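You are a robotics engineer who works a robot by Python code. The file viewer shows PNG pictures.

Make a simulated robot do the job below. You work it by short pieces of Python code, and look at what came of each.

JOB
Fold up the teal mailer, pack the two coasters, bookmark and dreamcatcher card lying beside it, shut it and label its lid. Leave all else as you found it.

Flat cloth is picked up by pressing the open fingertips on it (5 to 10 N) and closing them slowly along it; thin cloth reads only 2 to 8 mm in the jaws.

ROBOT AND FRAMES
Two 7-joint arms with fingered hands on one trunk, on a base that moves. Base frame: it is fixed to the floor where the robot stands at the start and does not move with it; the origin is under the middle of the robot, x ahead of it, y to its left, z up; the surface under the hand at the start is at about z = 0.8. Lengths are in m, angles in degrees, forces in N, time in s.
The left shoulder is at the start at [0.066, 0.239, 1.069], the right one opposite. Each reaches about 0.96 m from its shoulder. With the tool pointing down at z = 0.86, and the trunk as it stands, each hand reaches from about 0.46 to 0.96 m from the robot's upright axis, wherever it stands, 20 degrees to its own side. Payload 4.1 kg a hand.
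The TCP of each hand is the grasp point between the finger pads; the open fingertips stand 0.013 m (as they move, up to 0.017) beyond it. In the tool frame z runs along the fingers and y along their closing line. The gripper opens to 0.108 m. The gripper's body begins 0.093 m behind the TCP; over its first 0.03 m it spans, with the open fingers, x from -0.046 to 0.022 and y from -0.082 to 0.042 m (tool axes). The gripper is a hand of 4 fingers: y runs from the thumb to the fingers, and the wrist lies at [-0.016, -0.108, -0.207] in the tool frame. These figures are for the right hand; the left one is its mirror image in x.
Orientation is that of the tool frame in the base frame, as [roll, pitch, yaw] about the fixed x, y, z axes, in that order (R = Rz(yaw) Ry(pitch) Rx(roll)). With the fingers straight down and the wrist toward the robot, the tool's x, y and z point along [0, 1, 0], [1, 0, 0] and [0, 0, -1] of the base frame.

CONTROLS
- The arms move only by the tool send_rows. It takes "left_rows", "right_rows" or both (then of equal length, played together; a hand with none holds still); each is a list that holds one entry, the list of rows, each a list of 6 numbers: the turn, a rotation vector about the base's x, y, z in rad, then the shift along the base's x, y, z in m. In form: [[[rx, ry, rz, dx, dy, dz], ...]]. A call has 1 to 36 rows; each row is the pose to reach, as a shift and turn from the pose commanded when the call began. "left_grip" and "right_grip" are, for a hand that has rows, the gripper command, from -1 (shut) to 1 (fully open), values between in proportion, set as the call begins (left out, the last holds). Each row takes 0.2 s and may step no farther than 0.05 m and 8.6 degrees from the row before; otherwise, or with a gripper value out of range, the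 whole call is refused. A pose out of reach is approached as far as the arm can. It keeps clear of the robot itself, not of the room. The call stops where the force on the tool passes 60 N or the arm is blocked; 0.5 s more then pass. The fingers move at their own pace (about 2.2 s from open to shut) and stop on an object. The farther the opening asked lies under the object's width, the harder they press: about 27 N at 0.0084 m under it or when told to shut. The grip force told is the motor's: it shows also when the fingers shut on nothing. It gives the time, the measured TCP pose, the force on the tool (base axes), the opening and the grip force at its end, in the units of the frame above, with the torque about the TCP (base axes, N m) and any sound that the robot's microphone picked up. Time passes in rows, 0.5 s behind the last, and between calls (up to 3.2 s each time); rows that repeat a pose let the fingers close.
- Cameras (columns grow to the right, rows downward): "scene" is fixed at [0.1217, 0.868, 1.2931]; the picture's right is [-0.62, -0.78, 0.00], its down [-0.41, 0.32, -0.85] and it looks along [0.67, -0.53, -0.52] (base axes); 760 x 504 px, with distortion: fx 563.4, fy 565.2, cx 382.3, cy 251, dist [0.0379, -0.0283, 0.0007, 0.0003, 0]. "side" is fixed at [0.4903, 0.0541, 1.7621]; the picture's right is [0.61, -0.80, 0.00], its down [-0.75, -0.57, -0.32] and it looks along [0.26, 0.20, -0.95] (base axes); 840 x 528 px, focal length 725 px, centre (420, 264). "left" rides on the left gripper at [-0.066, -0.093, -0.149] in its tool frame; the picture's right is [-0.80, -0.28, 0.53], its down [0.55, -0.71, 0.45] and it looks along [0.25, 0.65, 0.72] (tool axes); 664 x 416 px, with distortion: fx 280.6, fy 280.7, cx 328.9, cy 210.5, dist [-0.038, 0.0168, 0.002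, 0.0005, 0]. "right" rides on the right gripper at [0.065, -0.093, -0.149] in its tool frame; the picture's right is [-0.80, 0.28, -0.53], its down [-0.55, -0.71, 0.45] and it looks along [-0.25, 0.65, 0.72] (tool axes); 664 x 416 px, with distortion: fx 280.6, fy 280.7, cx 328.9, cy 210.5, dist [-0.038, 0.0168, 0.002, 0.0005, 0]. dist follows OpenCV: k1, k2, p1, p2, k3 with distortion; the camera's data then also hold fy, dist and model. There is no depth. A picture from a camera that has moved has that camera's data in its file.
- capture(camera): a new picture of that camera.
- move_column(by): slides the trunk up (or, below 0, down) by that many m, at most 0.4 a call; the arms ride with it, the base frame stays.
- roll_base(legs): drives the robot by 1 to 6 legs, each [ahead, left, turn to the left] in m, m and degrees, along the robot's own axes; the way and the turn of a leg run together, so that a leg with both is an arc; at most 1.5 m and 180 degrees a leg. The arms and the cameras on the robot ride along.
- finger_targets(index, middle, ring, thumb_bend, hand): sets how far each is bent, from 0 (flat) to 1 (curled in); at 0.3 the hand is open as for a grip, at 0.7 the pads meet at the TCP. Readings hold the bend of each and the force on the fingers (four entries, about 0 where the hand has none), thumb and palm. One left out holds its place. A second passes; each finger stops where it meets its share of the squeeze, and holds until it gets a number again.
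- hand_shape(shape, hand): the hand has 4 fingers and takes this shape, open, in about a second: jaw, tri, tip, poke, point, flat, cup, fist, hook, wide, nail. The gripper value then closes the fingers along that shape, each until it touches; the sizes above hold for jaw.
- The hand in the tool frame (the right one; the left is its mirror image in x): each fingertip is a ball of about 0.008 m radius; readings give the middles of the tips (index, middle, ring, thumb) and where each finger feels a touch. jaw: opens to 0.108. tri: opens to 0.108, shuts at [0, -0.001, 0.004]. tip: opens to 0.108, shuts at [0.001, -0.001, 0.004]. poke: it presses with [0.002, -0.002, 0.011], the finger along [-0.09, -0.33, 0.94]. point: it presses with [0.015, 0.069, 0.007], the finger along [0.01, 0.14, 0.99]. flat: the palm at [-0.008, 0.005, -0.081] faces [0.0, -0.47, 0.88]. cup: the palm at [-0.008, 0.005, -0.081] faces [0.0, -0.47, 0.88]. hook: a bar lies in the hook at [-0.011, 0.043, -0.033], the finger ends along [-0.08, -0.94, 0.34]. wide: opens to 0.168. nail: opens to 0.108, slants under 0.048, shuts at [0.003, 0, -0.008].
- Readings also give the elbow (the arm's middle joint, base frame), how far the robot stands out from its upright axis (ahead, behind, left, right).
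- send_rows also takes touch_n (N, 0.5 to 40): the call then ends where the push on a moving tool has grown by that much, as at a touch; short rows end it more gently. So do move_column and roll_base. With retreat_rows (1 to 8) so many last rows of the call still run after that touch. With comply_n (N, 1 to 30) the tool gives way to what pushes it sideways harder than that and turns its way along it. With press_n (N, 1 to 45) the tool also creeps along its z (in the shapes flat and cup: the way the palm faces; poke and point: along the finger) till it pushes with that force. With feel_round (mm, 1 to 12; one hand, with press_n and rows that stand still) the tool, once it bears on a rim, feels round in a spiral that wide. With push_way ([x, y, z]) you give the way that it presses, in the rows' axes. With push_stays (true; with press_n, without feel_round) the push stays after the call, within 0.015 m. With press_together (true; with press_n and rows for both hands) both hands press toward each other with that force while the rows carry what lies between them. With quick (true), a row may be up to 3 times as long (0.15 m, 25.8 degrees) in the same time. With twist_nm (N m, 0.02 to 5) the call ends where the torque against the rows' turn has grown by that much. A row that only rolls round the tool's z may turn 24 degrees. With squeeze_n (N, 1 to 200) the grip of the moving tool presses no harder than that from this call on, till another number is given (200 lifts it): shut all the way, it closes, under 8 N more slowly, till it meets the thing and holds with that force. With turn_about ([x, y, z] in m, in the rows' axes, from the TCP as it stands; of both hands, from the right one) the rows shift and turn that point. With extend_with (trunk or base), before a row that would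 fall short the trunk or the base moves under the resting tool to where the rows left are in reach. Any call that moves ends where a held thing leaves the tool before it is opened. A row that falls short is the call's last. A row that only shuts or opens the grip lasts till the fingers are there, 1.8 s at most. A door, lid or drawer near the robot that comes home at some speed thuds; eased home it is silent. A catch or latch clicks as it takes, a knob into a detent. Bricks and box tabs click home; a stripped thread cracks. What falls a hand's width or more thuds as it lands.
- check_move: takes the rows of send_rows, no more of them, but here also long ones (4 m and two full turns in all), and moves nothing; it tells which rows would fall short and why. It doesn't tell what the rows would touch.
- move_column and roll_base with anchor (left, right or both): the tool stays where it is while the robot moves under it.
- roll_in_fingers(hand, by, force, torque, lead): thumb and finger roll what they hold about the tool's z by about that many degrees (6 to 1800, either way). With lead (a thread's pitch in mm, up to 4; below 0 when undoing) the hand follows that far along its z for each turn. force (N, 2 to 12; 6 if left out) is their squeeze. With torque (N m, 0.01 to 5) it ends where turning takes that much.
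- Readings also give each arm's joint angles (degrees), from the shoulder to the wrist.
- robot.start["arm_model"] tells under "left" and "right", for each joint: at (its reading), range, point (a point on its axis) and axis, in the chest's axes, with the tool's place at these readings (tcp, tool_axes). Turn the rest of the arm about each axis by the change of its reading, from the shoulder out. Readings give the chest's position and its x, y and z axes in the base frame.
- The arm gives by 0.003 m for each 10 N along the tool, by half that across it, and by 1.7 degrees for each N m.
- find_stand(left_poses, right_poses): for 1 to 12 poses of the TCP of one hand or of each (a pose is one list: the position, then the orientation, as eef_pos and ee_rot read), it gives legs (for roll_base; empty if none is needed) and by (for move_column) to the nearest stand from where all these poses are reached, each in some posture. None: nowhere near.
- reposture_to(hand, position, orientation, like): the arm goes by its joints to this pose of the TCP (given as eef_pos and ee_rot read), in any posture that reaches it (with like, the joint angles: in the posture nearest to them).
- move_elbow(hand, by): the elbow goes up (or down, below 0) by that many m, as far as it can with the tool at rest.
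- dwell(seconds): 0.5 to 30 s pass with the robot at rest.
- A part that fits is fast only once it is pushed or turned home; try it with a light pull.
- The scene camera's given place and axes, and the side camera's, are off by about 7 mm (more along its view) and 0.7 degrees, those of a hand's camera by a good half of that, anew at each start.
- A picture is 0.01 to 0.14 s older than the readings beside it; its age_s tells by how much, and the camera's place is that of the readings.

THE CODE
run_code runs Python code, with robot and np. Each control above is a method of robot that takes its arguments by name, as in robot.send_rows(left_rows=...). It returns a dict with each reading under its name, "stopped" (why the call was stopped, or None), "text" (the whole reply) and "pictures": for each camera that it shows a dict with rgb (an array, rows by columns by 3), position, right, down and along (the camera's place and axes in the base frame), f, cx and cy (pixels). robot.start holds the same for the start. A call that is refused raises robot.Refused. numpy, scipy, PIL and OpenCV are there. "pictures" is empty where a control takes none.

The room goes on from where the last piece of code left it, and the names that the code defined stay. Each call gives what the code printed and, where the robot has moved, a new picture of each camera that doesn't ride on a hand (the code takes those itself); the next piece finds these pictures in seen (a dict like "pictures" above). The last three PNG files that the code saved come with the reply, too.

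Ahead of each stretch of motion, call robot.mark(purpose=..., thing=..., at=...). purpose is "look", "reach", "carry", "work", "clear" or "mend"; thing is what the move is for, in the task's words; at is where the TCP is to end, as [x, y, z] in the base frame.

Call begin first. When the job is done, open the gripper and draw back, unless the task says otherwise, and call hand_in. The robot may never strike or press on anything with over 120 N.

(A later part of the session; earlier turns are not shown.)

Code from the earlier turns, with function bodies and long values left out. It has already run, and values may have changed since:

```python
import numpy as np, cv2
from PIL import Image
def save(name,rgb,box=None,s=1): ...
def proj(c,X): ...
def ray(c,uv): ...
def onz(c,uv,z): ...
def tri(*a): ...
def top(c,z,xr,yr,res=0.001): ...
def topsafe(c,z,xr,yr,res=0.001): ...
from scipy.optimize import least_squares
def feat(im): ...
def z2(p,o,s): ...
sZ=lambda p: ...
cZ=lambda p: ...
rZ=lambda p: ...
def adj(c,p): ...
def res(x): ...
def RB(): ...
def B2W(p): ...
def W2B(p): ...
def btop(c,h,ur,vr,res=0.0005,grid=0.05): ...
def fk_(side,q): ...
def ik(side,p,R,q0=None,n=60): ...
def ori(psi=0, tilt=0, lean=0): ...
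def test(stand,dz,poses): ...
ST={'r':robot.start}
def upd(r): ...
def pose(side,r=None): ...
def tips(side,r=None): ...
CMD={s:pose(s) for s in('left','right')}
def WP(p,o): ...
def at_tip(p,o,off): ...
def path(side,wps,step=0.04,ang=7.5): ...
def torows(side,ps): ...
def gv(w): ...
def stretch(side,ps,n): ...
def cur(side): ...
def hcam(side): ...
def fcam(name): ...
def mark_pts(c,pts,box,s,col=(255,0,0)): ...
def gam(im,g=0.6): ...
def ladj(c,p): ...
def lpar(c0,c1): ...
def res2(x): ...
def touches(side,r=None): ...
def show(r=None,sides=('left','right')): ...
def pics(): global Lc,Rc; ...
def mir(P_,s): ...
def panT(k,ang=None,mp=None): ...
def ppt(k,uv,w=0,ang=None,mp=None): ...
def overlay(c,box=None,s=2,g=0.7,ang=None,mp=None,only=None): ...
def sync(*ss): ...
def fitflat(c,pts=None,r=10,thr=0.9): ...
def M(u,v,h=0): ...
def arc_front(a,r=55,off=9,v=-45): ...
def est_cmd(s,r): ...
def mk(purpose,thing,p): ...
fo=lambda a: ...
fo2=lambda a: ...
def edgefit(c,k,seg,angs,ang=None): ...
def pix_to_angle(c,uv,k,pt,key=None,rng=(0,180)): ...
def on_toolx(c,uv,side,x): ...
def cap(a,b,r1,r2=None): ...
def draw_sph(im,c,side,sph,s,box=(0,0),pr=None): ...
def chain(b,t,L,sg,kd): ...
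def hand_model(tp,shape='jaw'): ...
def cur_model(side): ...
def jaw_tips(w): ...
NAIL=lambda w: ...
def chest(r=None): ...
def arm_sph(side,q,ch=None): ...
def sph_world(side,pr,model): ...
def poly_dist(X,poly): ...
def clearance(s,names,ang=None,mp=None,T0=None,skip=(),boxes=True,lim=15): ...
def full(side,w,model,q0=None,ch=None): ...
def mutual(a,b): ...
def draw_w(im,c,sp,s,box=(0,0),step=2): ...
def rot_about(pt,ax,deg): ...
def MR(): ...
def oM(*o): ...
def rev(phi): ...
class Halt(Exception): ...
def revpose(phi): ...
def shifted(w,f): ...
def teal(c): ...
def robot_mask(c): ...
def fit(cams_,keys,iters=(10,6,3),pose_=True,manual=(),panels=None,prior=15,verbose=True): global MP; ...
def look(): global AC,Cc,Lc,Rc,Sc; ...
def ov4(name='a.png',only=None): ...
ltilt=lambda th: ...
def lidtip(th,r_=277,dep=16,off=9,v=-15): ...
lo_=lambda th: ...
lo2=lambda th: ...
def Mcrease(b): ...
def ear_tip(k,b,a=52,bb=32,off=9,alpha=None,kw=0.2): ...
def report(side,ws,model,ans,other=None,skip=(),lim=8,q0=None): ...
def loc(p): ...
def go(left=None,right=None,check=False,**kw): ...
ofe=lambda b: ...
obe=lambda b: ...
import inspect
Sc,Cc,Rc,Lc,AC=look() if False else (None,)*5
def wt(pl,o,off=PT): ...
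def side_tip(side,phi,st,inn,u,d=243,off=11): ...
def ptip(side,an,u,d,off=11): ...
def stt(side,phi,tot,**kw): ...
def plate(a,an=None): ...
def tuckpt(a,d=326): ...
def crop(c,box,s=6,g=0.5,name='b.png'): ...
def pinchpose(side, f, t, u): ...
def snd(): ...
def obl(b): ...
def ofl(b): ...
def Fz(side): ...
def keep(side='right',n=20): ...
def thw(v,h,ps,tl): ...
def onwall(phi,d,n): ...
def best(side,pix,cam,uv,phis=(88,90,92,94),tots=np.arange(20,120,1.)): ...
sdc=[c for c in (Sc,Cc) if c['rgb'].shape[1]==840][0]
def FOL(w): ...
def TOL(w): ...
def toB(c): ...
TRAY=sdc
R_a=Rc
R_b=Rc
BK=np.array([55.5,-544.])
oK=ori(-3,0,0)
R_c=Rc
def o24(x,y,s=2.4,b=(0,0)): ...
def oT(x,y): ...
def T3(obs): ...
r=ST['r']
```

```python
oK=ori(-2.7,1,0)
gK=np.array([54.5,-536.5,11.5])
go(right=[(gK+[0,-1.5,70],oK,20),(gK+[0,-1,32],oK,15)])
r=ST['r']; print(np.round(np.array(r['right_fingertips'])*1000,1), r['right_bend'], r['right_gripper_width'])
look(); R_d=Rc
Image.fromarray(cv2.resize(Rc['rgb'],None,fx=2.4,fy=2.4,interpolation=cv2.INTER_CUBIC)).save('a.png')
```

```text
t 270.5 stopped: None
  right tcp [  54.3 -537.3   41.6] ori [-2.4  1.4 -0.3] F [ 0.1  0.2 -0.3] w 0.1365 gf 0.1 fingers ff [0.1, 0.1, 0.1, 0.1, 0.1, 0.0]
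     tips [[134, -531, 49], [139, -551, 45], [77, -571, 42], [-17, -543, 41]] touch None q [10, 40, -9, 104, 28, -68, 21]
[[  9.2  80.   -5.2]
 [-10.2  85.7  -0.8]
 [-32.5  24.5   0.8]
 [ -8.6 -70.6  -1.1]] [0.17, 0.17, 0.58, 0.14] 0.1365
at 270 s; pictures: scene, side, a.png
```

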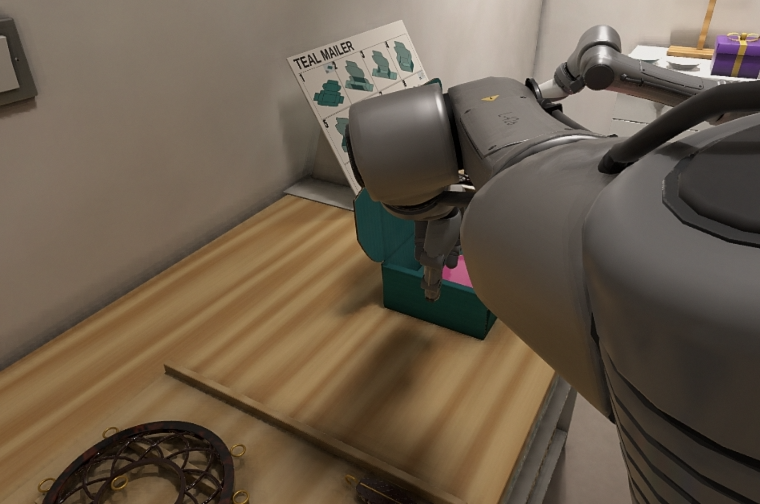

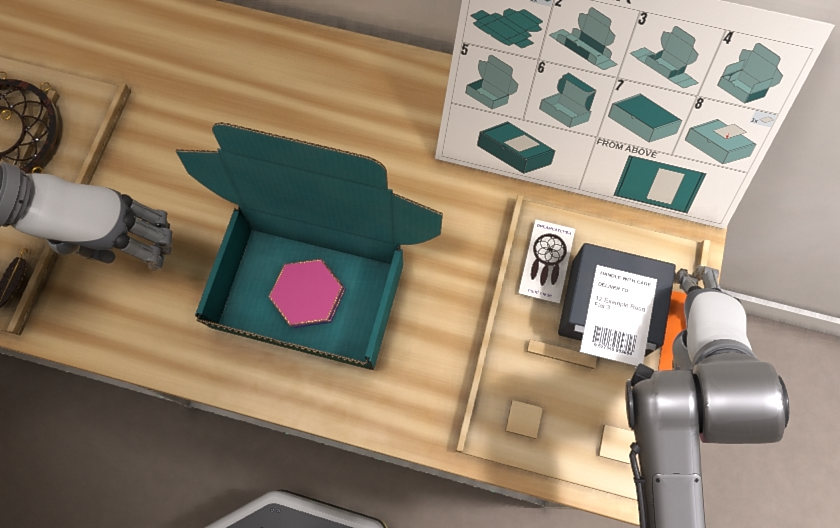

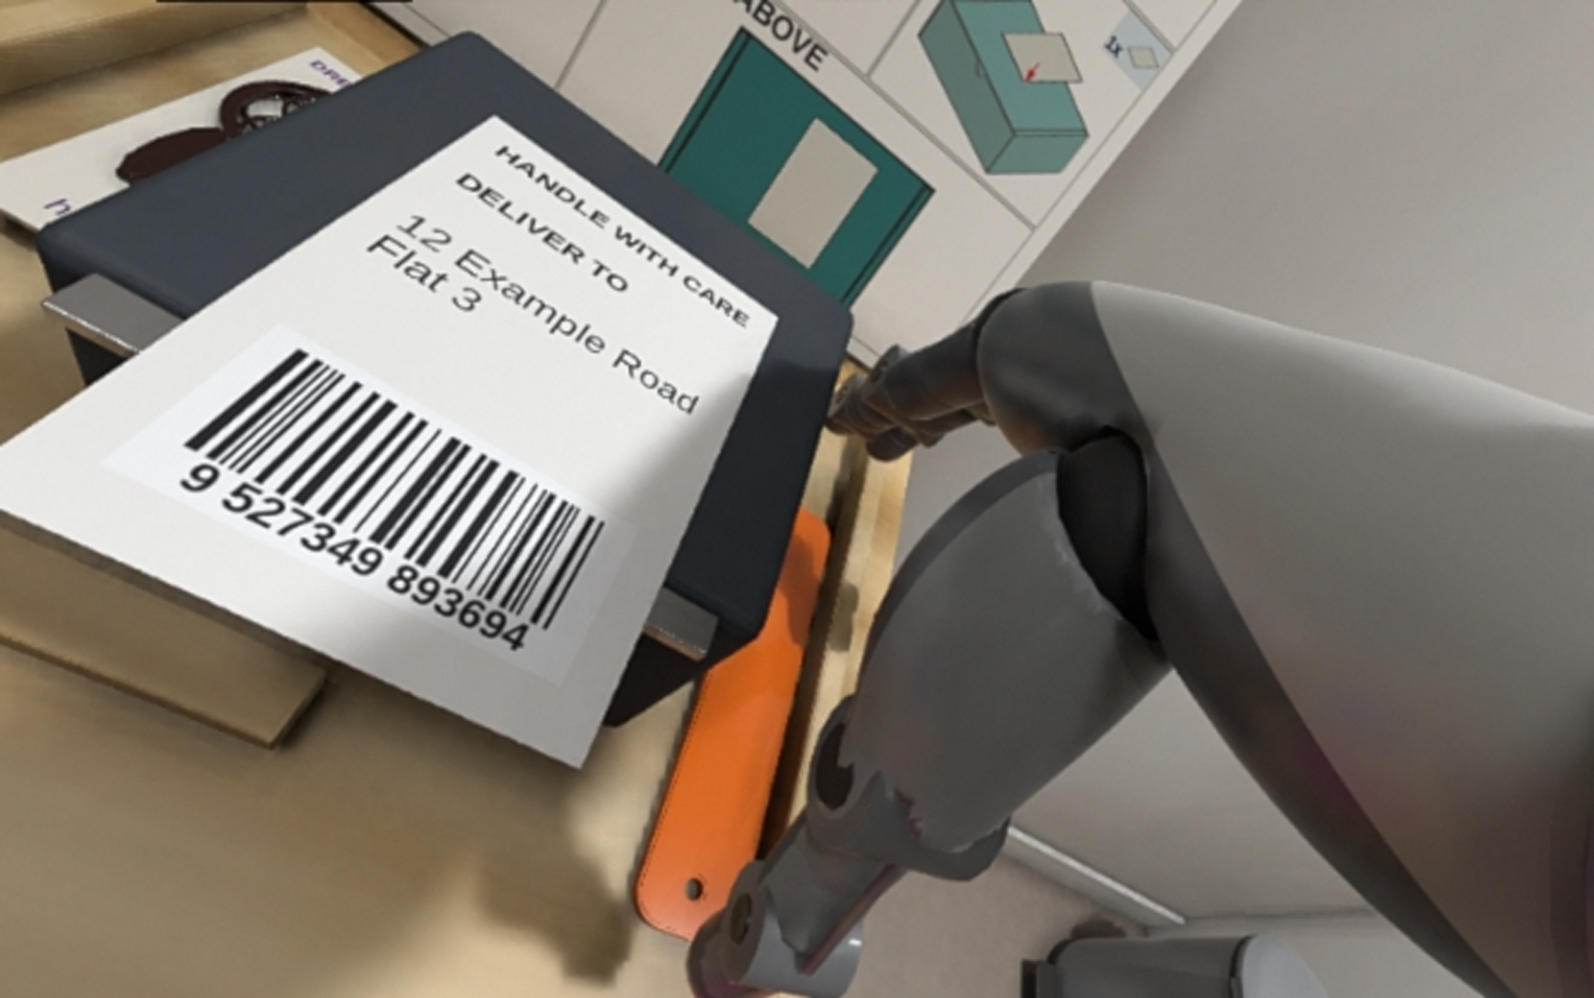

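```python
upd(robot.finger_targets(index=0.04,middle=0.10,ring=1.0,thumb_bend=0.02,hand='right'))
r=ST['r']; print(np.round(np.array(r['right_fingertips'])*1000,1), r['right_bend'], r['right_gripper_width'])
show()
```

```text
[[ 10.5  86.5  -8.6]
 [-10.6  97.1  -6.8]
 [-30.1   6.6  -4.2]
 [ -9.3 -76.2  -4.9]] [0.14, 0.11, 0.71, 0.0] 0.1477
t 271.8 stopped: None
  left tcp [-49.1 131.4 136. ] ori [-75.1   4.8  -0.3] F [-0.   0.3  0. ] w 0.0444 gf 0.2 jaw ff [0.1, 0.0, 0.0, 0.0, 0.0, 0.0]
     tips [[-50, 101, 134], [-32, 106, 135], [-14, 110, 138], [-55, 160, 130]] touch None q [37, 76, -53, 130, 86, -42, -20]
  right tcp [  54.1 -537.2   41.7] ori [-2.5  1.4 -0.3] F [-0. -0.  0.] w 0.1477 gf 0.1 fingers ff [0.0, 0.0, 0.0, 0.0, 0.0, 0.0]
     tips [[141, -530, 52], [150, -552, 51], [59, -568, 46], [-23, -543, 45]] touch None q [9, 40, -9, 104, 28, -68, 21]
at 272 s; pictures: scene, side
```

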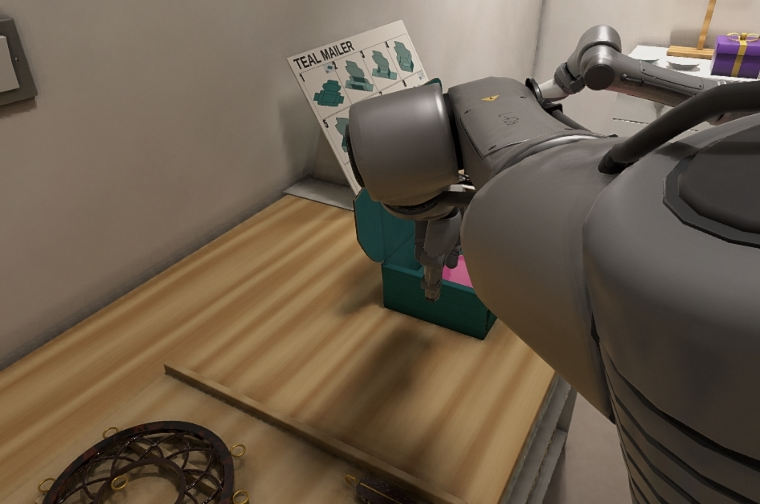

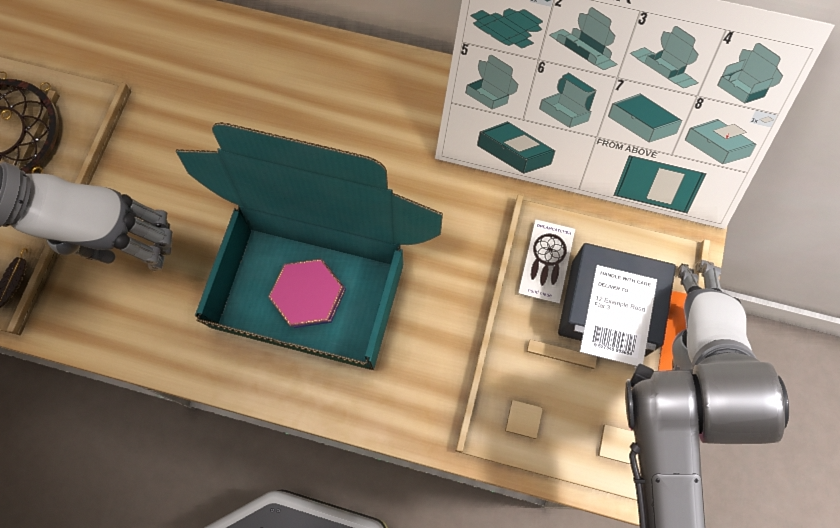

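```python
sg=np.sign(ori(0,0,2)[1,2]); oK=ori(-1.9,0.8,2*sg); print(oK[:,2])
gK=np.array([51.0,-534.5,11.3])
go(right=[(gK+[0,0,19],oK,1.2)])
r=ST['r']; print(np.round(np.array(r['right_fingertips'])*1000,1), r['right_bend'], r['right_gripper_width'])
```

```text
[ 0.  0. -1.]
t 274.7 stopped: None
  right tcp [  51.1 -533.9   29.2] ori [-2.   1.1  1.6] F [-0.2 -0.6  0.3] w 0.1588 gf 0.1 fingers ff [0.0, 0.0, 0.1, 0.1, 0.0, 0.1]
     tips [[149, -525, 50], [150, -549, 38], [28, -559, 57], [-25, -541, 32]] touch None q [9, 39, -9, 103, 30, -66, 20]
[[ 12.8  97.5 -18.2]
 [-11.   99.3  -7.5]
 [-25.  -21.4 -28.6]
 [ -9.3 -76.2  -4.9]] [0.06, 0.1, 0.84, 0.0] 0.1588
at 275 s; pictures: scene, side
```

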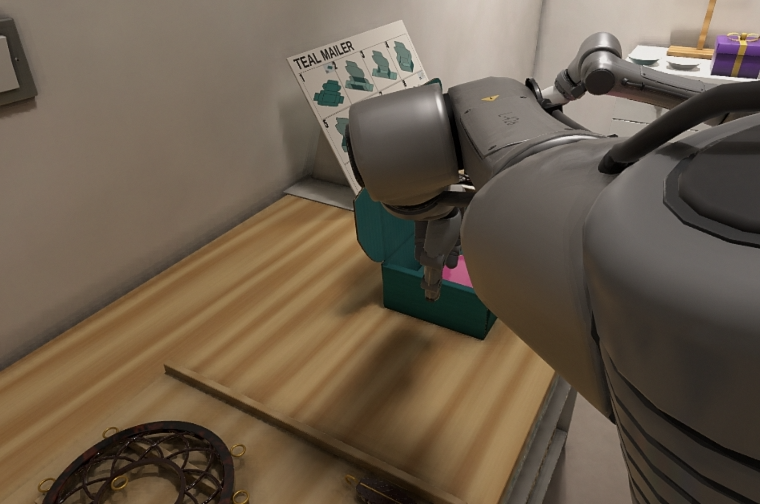

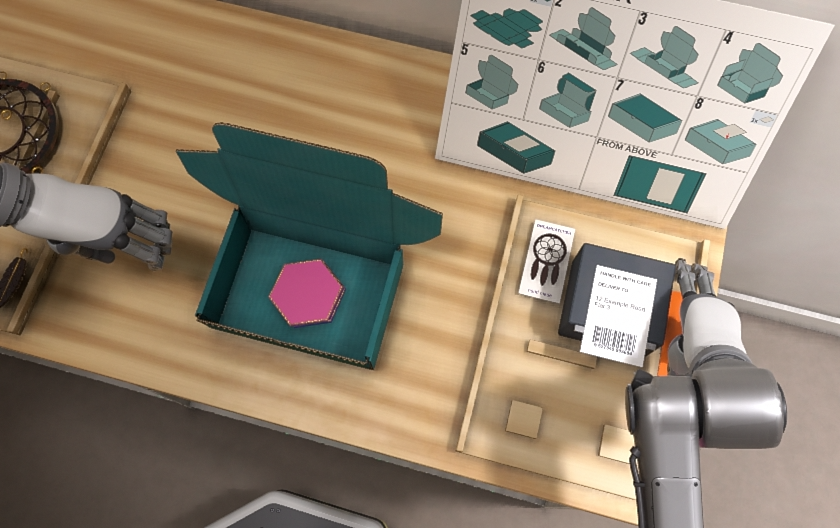

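```python
try: go(right=[(gK,oK,5)],touch_n=3)
except Halt as e: print('halt',e)
upd(robot.finger_targets(index=0.15,middle=0.45,thumb_bend=0.35,hand='right'))
show()
r=ST['r']; print(np.round(np.array(r['right_fingertips'])*1000,1), r['right_bend'], r['right_gripper_width'])
look(); Image.fromarray(cv2.resize(Rc['rgb'],None,fx=2.4,fy=2.4,interpolation=cv2.INTER_CUBIC)).save('a.png')
```

```text
t 276.0 stopped: None
  right tcp [  50.9 -534.2   11. ] ori [-2.   0.9  1.9] F [0.  0.6 0.1] w 0.1633 gf 0.8 fingers ff [0.0, 0.1, 0.1, 0.0, 0.9, 0.0]
     tips [[151, -527, 35], [150, -549, 20], [23, -559, 50], [-26, -541, 14]] touch [None, None, None, [-25.3, -540.2, 6.7]] q [8, 38, -9, 101, 30, -64, 20]
t 277.3 stopped: None
  left tcp [-49.5 131.8 136.1] ori [-75.1   4.8  -0.3] F [-0.1 -0.   0.3] w 0.0444 gf 0.1 jaw ff [0.0, 0.1, 0.0, 0.0, 0.0, 0.1]
     tips [[-51, 101, 135], [-32, 106, 135], [-15, 110, 138], [-55, 161, 130]] touch None q [37, 76, -53, 130, 86, -42, -20]
  right tcp [  51.8 -533.4   12.5] ori [-1.9  0.7  1.7] F [-0.6 -0.2  2.2] w 0.1466 gf 3.4 fingers ff [0.1, 1.0, 0.1, 0.0, 4.6, 0.0]
     tips [[142, -526, 25], [137, -546, 13], [24, -559, 56], [-18, -541, 12]] touch [None, [137.0, -545.8, 5.5], None, [-18.7, -540.0, 6.8]] q [9, 38, -9, 101, 30, -64, 20]
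[[ 10.8  90.5 -11.2]
 [ -9.4  86.1  -0.1]
 [-25.2 -26.2 -44.6]
 [ -9.6 -69.9  -0.9]] [0.11, 0.17, 0.9, 0.25] 0.1466
at 277 s; pictures: scene, side, a.png
```

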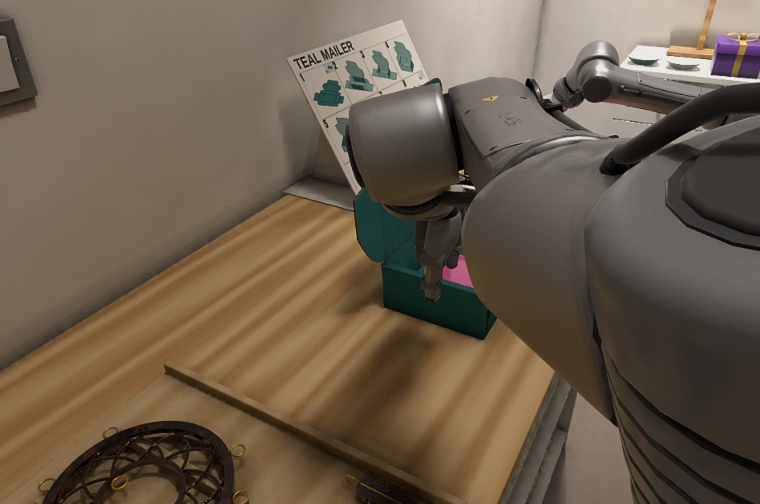

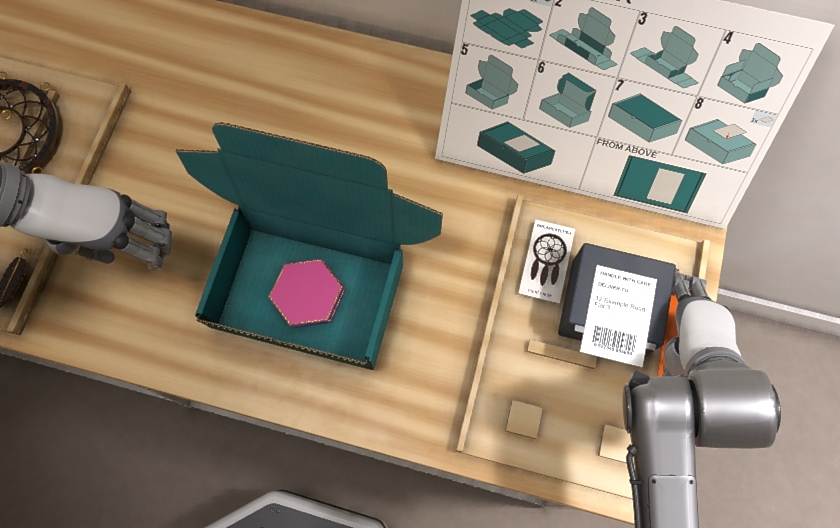

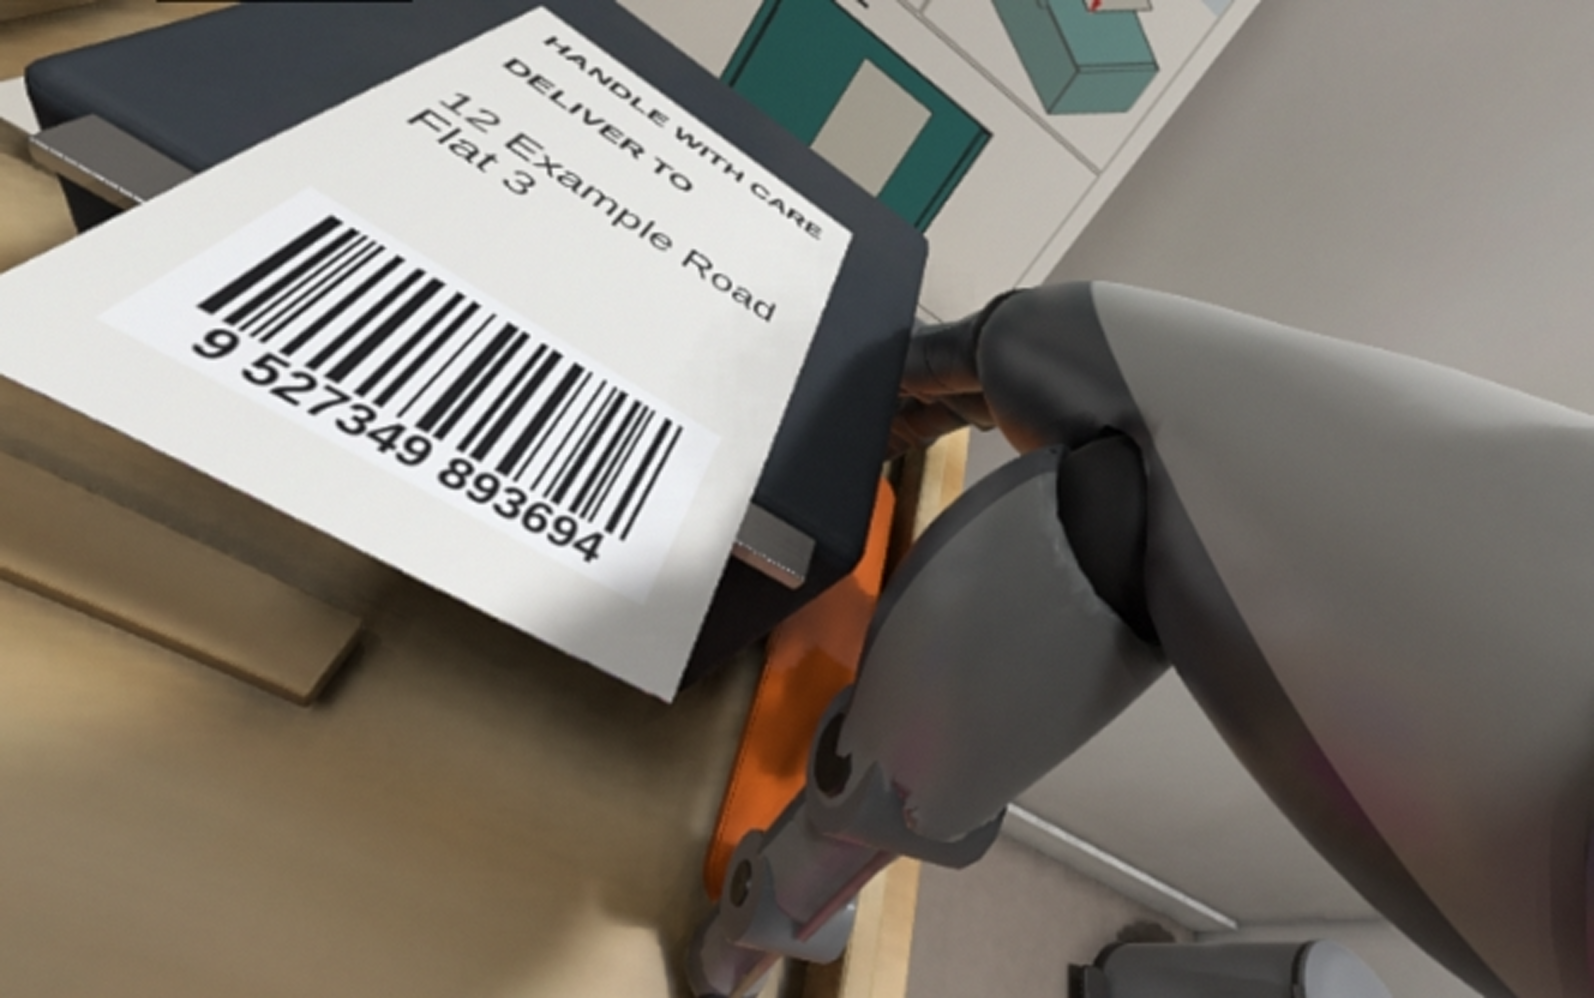

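```python
gK2=gK+[0,0,2.2]
go(right=[(gK2,oK)]*5,held=True)
r=ST['r']; print(np.round(np.array(r['right_fingertips'])*1000,1), r['right_bend'], r['right_gripper_width'])
```

```text
t 278.4 stopped: None
  right tcp [  51.4 -533.2   14.3] ori [-1.9  0.8  1.7] F [-1.   0.2  3.3] w 0.1362 gf 1.7 fingers ff [0.1, 1.1, 0.1, 0.0, 2.9, 0.1]
     tips [[135, -525, 23], [132, -545, 13], [25, -558, 60], [-15, -539, 13]] touch [None, [130.8, -545.1, 8.0], None, [-14.4, -538.4, 7.5]] q [9, 38, -9, 101, 30, -64, 20]
[[ 10.8  83.1  -7.3]
 [ -9.5  81.1   1.8]
 [-23.9 -24.9 -46.6]
 [ -8.4 -66.1   0.2]] [0.15, 0.19, 0.91, 0.25] 0.1362
at 278 s; pictures: scene, side
```

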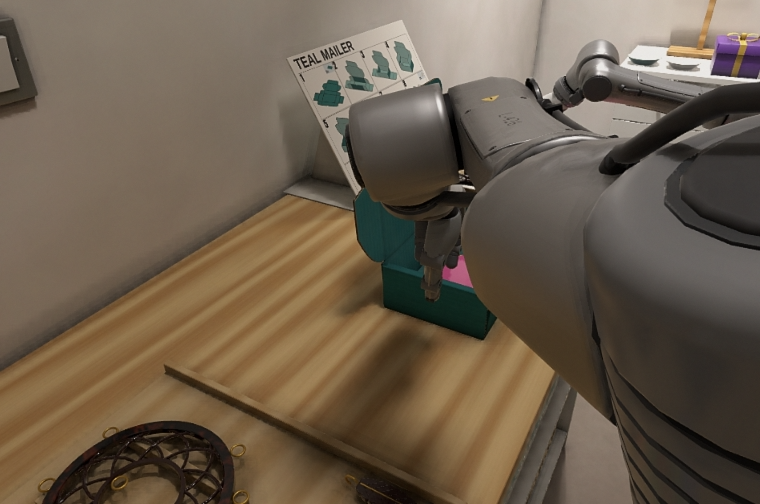

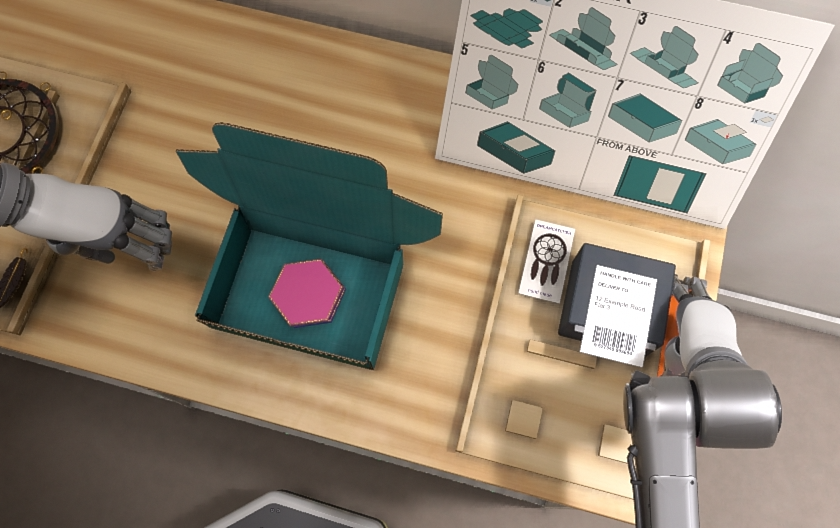

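```python
look()
show()
r=ST['r']
print({k:v for k,v in r.items() if k not in ('text','pictures')})
from PIL import Image
Image.fromarray(Rc['rgb']).resize((1328,832)).save('r.png')
Image.fromarray(Cc['rgb']).save('c.png')
Image.fromarray(Sc['rgb']).save('s.png')
import inspect
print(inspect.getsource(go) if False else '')
```

```text
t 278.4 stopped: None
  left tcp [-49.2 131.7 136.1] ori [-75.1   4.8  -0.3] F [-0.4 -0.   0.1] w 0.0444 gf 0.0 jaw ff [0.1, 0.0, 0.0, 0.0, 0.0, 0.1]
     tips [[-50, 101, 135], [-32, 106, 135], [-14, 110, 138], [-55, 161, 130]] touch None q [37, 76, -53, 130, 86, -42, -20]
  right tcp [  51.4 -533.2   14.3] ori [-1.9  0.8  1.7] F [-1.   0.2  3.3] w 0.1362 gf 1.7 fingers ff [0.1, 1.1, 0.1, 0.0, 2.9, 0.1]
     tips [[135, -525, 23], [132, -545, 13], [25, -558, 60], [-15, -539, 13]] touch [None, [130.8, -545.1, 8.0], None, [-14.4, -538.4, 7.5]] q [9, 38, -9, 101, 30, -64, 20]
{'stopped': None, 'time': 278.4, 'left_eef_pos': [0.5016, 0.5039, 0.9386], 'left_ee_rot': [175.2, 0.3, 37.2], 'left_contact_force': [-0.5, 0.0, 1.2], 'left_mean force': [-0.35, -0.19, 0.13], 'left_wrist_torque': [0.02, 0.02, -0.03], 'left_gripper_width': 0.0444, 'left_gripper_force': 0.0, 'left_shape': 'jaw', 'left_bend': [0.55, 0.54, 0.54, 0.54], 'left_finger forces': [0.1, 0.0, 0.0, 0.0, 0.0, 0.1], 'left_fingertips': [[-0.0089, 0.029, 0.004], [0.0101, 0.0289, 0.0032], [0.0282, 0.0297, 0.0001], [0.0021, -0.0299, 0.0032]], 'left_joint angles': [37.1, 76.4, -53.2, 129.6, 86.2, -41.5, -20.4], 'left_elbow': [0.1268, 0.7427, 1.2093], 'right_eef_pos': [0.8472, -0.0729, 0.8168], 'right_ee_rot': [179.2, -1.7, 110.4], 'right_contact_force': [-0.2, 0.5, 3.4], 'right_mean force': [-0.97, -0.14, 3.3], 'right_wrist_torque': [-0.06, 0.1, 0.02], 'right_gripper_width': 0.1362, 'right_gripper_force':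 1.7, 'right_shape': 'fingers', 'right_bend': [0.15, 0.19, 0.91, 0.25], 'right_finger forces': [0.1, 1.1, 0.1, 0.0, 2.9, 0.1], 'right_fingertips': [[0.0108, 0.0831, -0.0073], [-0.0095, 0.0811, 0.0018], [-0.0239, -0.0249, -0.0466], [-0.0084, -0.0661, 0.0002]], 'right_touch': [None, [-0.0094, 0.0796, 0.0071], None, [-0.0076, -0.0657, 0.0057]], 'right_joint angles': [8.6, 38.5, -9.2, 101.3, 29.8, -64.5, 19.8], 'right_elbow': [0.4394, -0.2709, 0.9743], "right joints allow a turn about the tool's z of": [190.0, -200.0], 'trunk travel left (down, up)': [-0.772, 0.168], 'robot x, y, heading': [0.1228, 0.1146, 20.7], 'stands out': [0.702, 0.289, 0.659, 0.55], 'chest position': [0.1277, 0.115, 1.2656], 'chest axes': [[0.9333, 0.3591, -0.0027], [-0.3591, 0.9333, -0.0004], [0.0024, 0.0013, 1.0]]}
at 278 s; pictures: r.png, c.png, s.png
```

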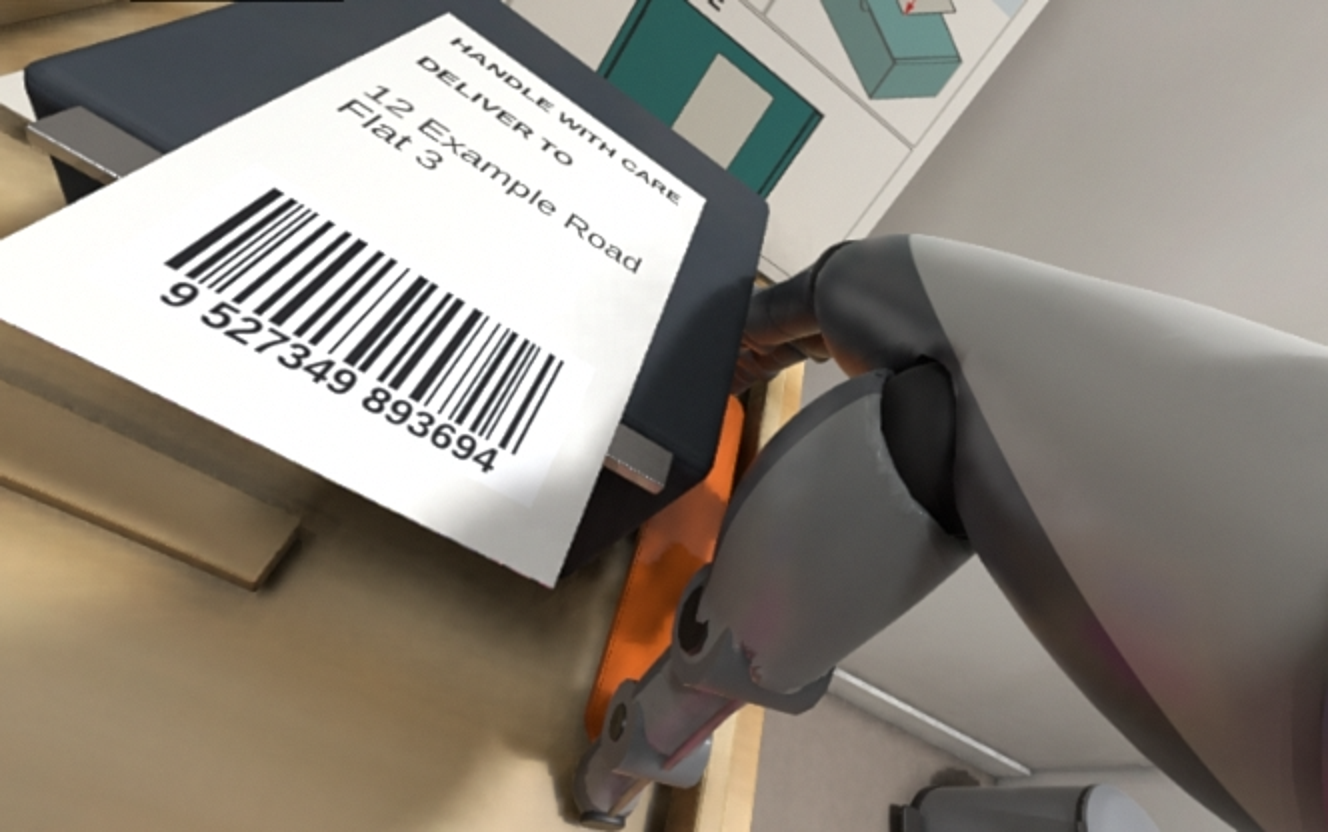

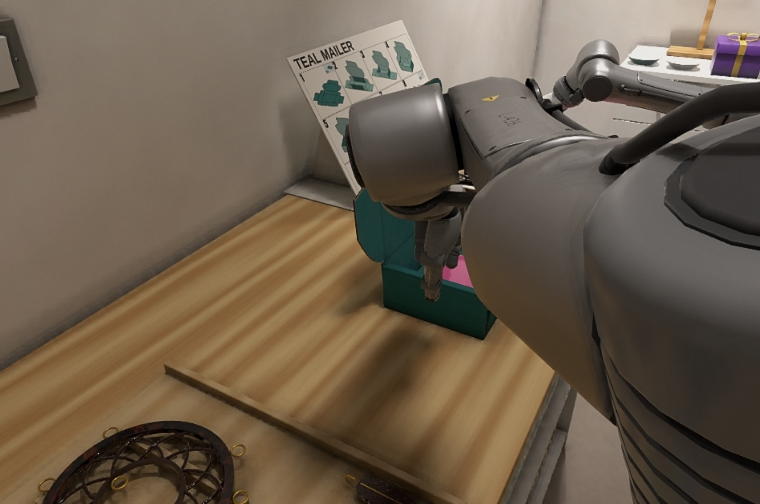

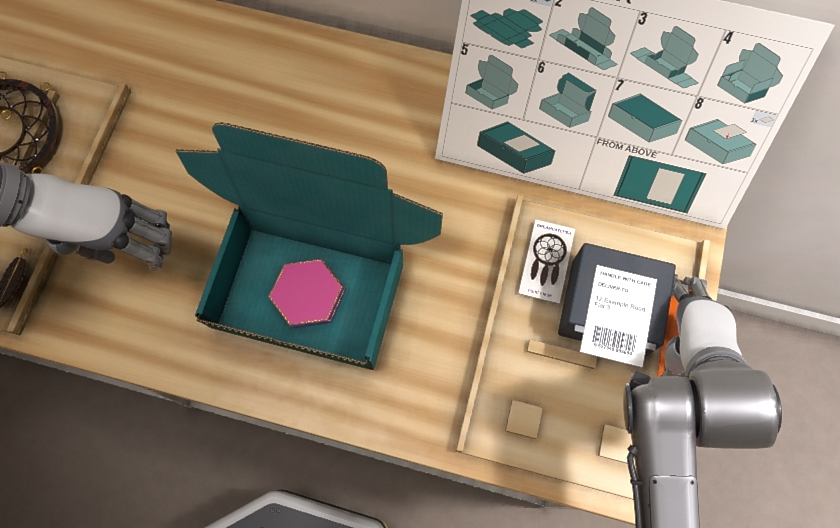

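```python
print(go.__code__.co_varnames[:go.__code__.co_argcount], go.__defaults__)
print(gK2,toB(CMD['right'][0]) if False else '', cur('right'))
mk('reach','bookmark',gK2+[0,0,2])
r=go(right=[(gK2+[0,0,2],oK)]*5)
show()
print(ST['r']['right_bend'])
```

```text
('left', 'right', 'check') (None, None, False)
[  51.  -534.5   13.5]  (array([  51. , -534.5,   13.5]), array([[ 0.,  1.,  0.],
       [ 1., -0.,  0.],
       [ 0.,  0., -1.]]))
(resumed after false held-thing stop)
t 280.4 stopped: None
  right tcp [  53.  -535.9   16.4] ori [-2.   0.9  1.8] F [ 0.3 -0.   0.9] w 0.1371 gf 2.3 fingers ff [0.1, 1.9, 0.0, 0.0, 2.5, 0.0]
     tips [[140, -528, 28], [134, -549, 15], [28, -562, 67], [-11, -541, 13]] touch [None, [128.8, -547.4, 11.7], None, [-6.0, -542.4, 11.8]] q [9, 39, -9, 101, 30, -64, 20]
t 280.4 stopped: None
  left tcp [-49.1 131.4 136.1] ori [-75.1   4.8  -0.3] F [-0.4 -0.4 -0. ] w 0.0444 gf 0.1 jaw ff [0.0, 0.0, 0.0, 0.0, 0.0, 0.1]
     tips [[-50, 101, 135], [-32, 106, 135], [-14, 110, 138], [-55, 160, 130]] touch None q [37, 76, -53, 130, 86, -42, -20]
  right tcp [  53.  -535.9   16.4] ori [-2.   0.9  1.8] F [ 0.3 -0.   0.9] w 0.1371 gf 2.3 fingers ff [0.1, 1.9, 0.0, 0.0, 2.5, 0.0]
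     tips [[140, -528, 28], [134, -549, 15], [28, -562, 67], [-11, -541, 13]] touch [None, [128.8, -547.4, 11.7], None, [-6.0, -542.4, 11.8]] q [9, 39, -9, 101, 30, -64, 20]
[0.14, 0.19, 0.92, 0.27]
at 280 s; pictures: scene, side
```

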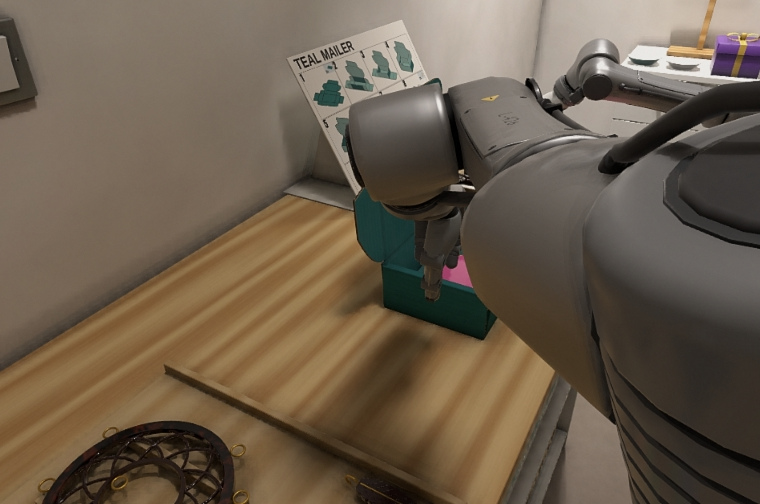

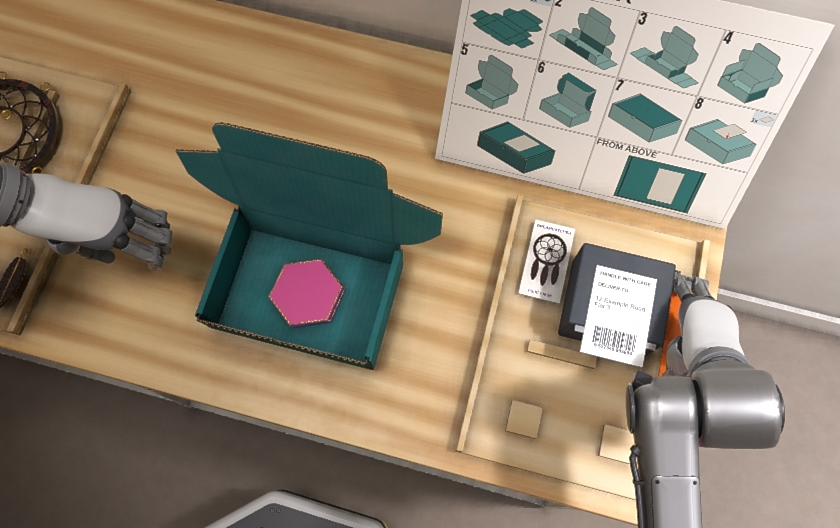

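```python
mk('carry','bookmark',gK2+[0,0,30])
r=go(right=[(gK2+[0,0,6],oK,1.5),(gK2+[0,1,22],oK,4)],held=True)
look()
Image.fromarray(Rc['rgb']).resize((1328,832)).save('r.png')
```

```text
t 282.1 stopped: stopped in row 7 (right hand): the held thing left the tool; the commanded pose is now the measured one
  left tcp [-49.1 131.3 136.1] ori [-75.1   4.8  -0.3] F [0.2 0.6 0.3] w 0.0444 gf 0.0 jaw ff [0.0, 0.0, 0.1, 0.1, 0.0, 0.0]
     tips [[-50, 101, 135], [-32, 106, 135], [-14, 110, 138], [-55, 160, 130]] touch None q [37, 76, -53, 130, 86, -42, -20]
  right tcp [  50.1 -534.5   25. ] ori [-2.   0.6  2.3] F [ 0.1 -0.1 -0.2] w 0.1243 gf 0.2 fingers ff [0.1, 0.0, 0.1, 0.1, 0.1, 0.0]
     tips [[136, -527, 35], [127, -547, 21], [27, -560, 81], [-2, -538, 20]] touch None q [9, 39, -9, 103, 31, -66, 20]
Traceback (most recent call last):
  File "code134", line 2, in <module>
    r=go(right=[(gK2+[0,0,6],oK,1.5),(gK2+[0,1,22],oK,4)],held=True)
  File "code54", line 11, in go
    r=_go(left,right,**kw)
  File "code39", line 33, in go
    show(r);raise Halt(r['stopped'])
            ^^^^^^^^^^^^^^^^^^^^^^^^
Halt: stopped in row 7 (right hand): the held thing left the tool; the commanded pose is now the measured one
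at 282 s; pictures: scene, side
```

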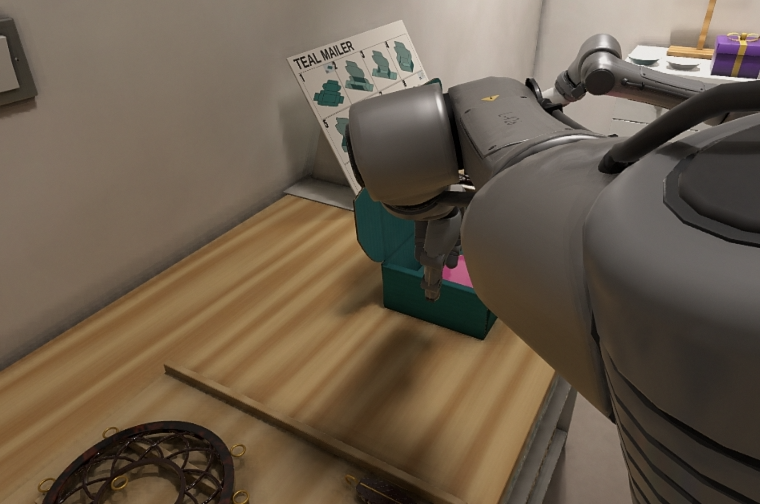

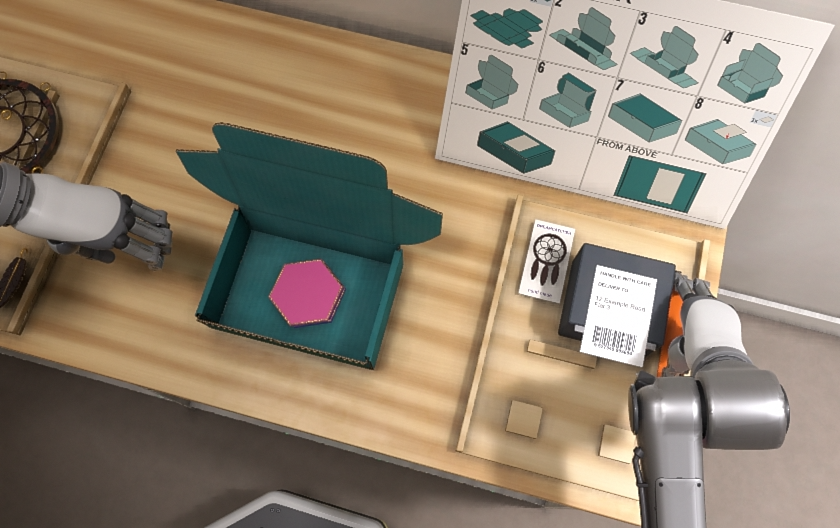

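```python
look()
Image.fromarray(Rc['rgb']).resize((1328,832)).save('r.png')
crop(Sc,(620,250,740,400),7,1.0,'s.png')
show()
```

```text
t 282.1 stopped: stopped in row 7 (right hand): the held thing left the tool; the commanded pose is now the measured one
  left tcp [-49.1 131.3 136.1] ori [-75.1   4.8  -0.3] F [0.2 0.6 0.3] w 0.0444 gf 0.0 jaw ff [0.0, 0.0, 0.1, 0.1, 0.0, 0.0]
     tips [[-50, 101, 135], [-32, 106, 135], [-14, 110, 138], [-55, 160, 130]] touch None q [37, 76, -53, 130, 86, -42, -20]
  right tcp [  50.1 -534.5   25. ] ori [-2.   0.6  2.3] F [ 0.1 -0.1 -0.2] w 0.1243 gf 0.2 fingers ff [0.1, 0.0, 0.1, 0.1, 0.1, 0.0]
     tips [[136, -527, 35], [127, -547, 21], [27, -560, 81], [-2, -538, 20]] touch None q [9, 39, -9, 103, 31, -66, 20]
at 282 s; pictures: r.png, s.png
```

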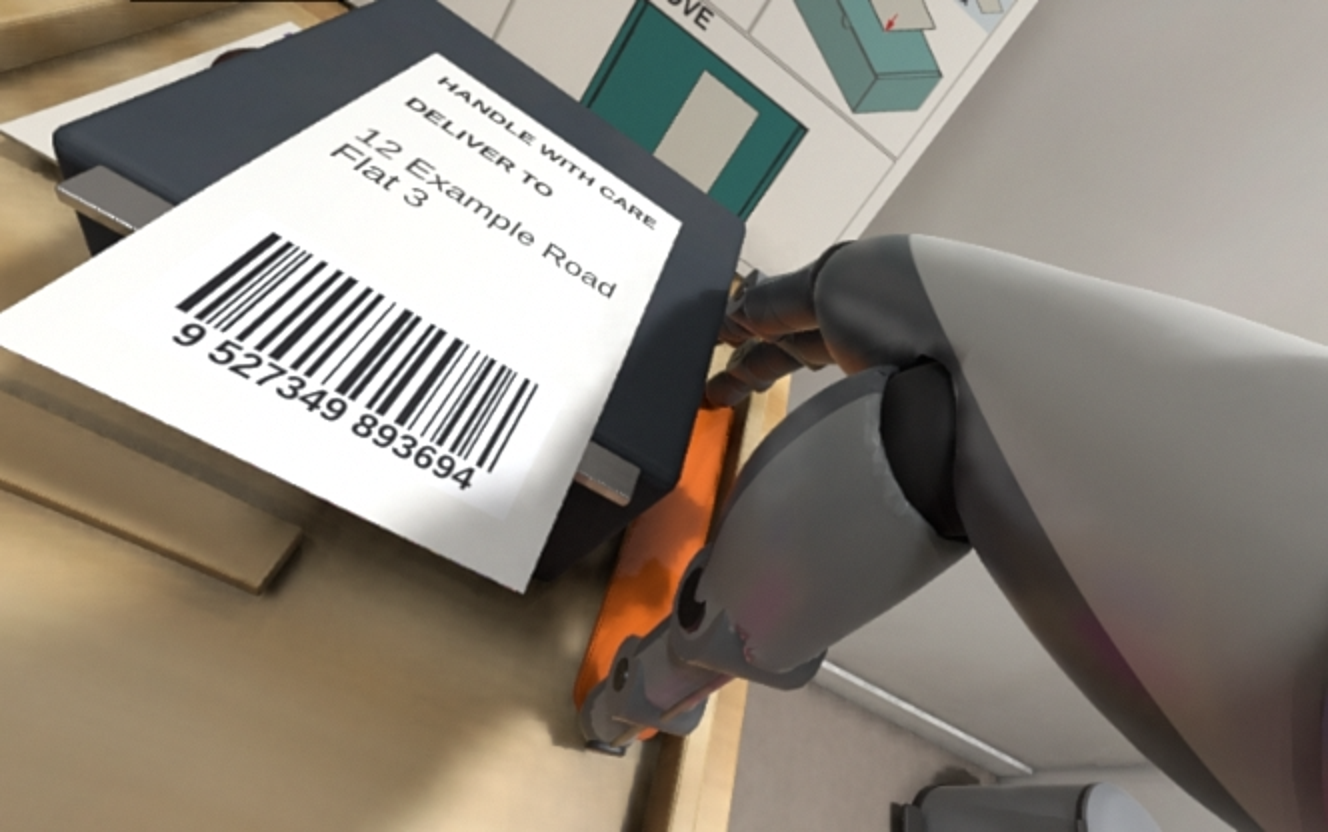

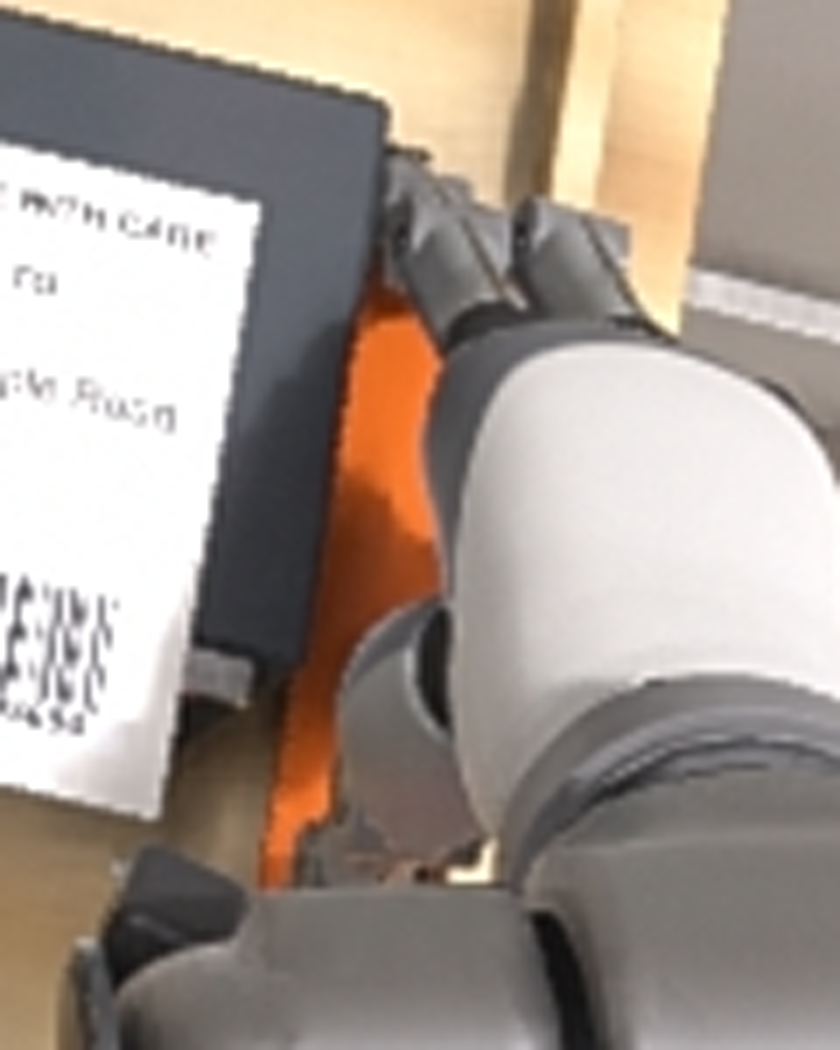

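```python
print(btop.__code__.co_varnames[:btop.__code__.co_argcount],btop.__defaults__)
im=btop(Rc,0.0117,(-0.04,0.16),(-0.58,-0.50),0.0002,0.01) if False else None
try:
    im=btop(Rc,0.0117,(-0.04,0.16),(-0.58,-0.50),0.0002,0.01)
    print(type(im),getattr(im,'size',None))
except Exception as e: print(e)
print(np.array(ST['r']['right_fingertips'])*1000,ST['r']['right_bend'])
```

```text
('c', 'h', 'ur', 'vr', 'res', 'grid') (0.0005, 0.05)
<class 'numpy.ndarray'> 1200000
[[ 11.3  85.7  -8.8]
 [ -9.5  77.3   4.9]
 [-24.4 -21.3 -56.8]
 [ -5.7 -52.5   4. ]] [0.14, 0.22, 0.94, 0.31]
at 282 s; pictures: none, as the robot has not moved
```

```python
print(im.shape)
im2=btop(Sc,0.0117,(-0.04,0.16),(-0.58,-0.50),0.0002,0.01)
Image.fromarray(np.hstack([im,im2])).save('t.png')
im3=btop(Sc,0.009,(-0.2,0.22),(-0.6,-0.28),0.0005,0.02)
Image.fromarray(im3).save('t2.png')
```

```text
(1000, 400, 3)
at 282 s; pictures: t.png, t2.png
```

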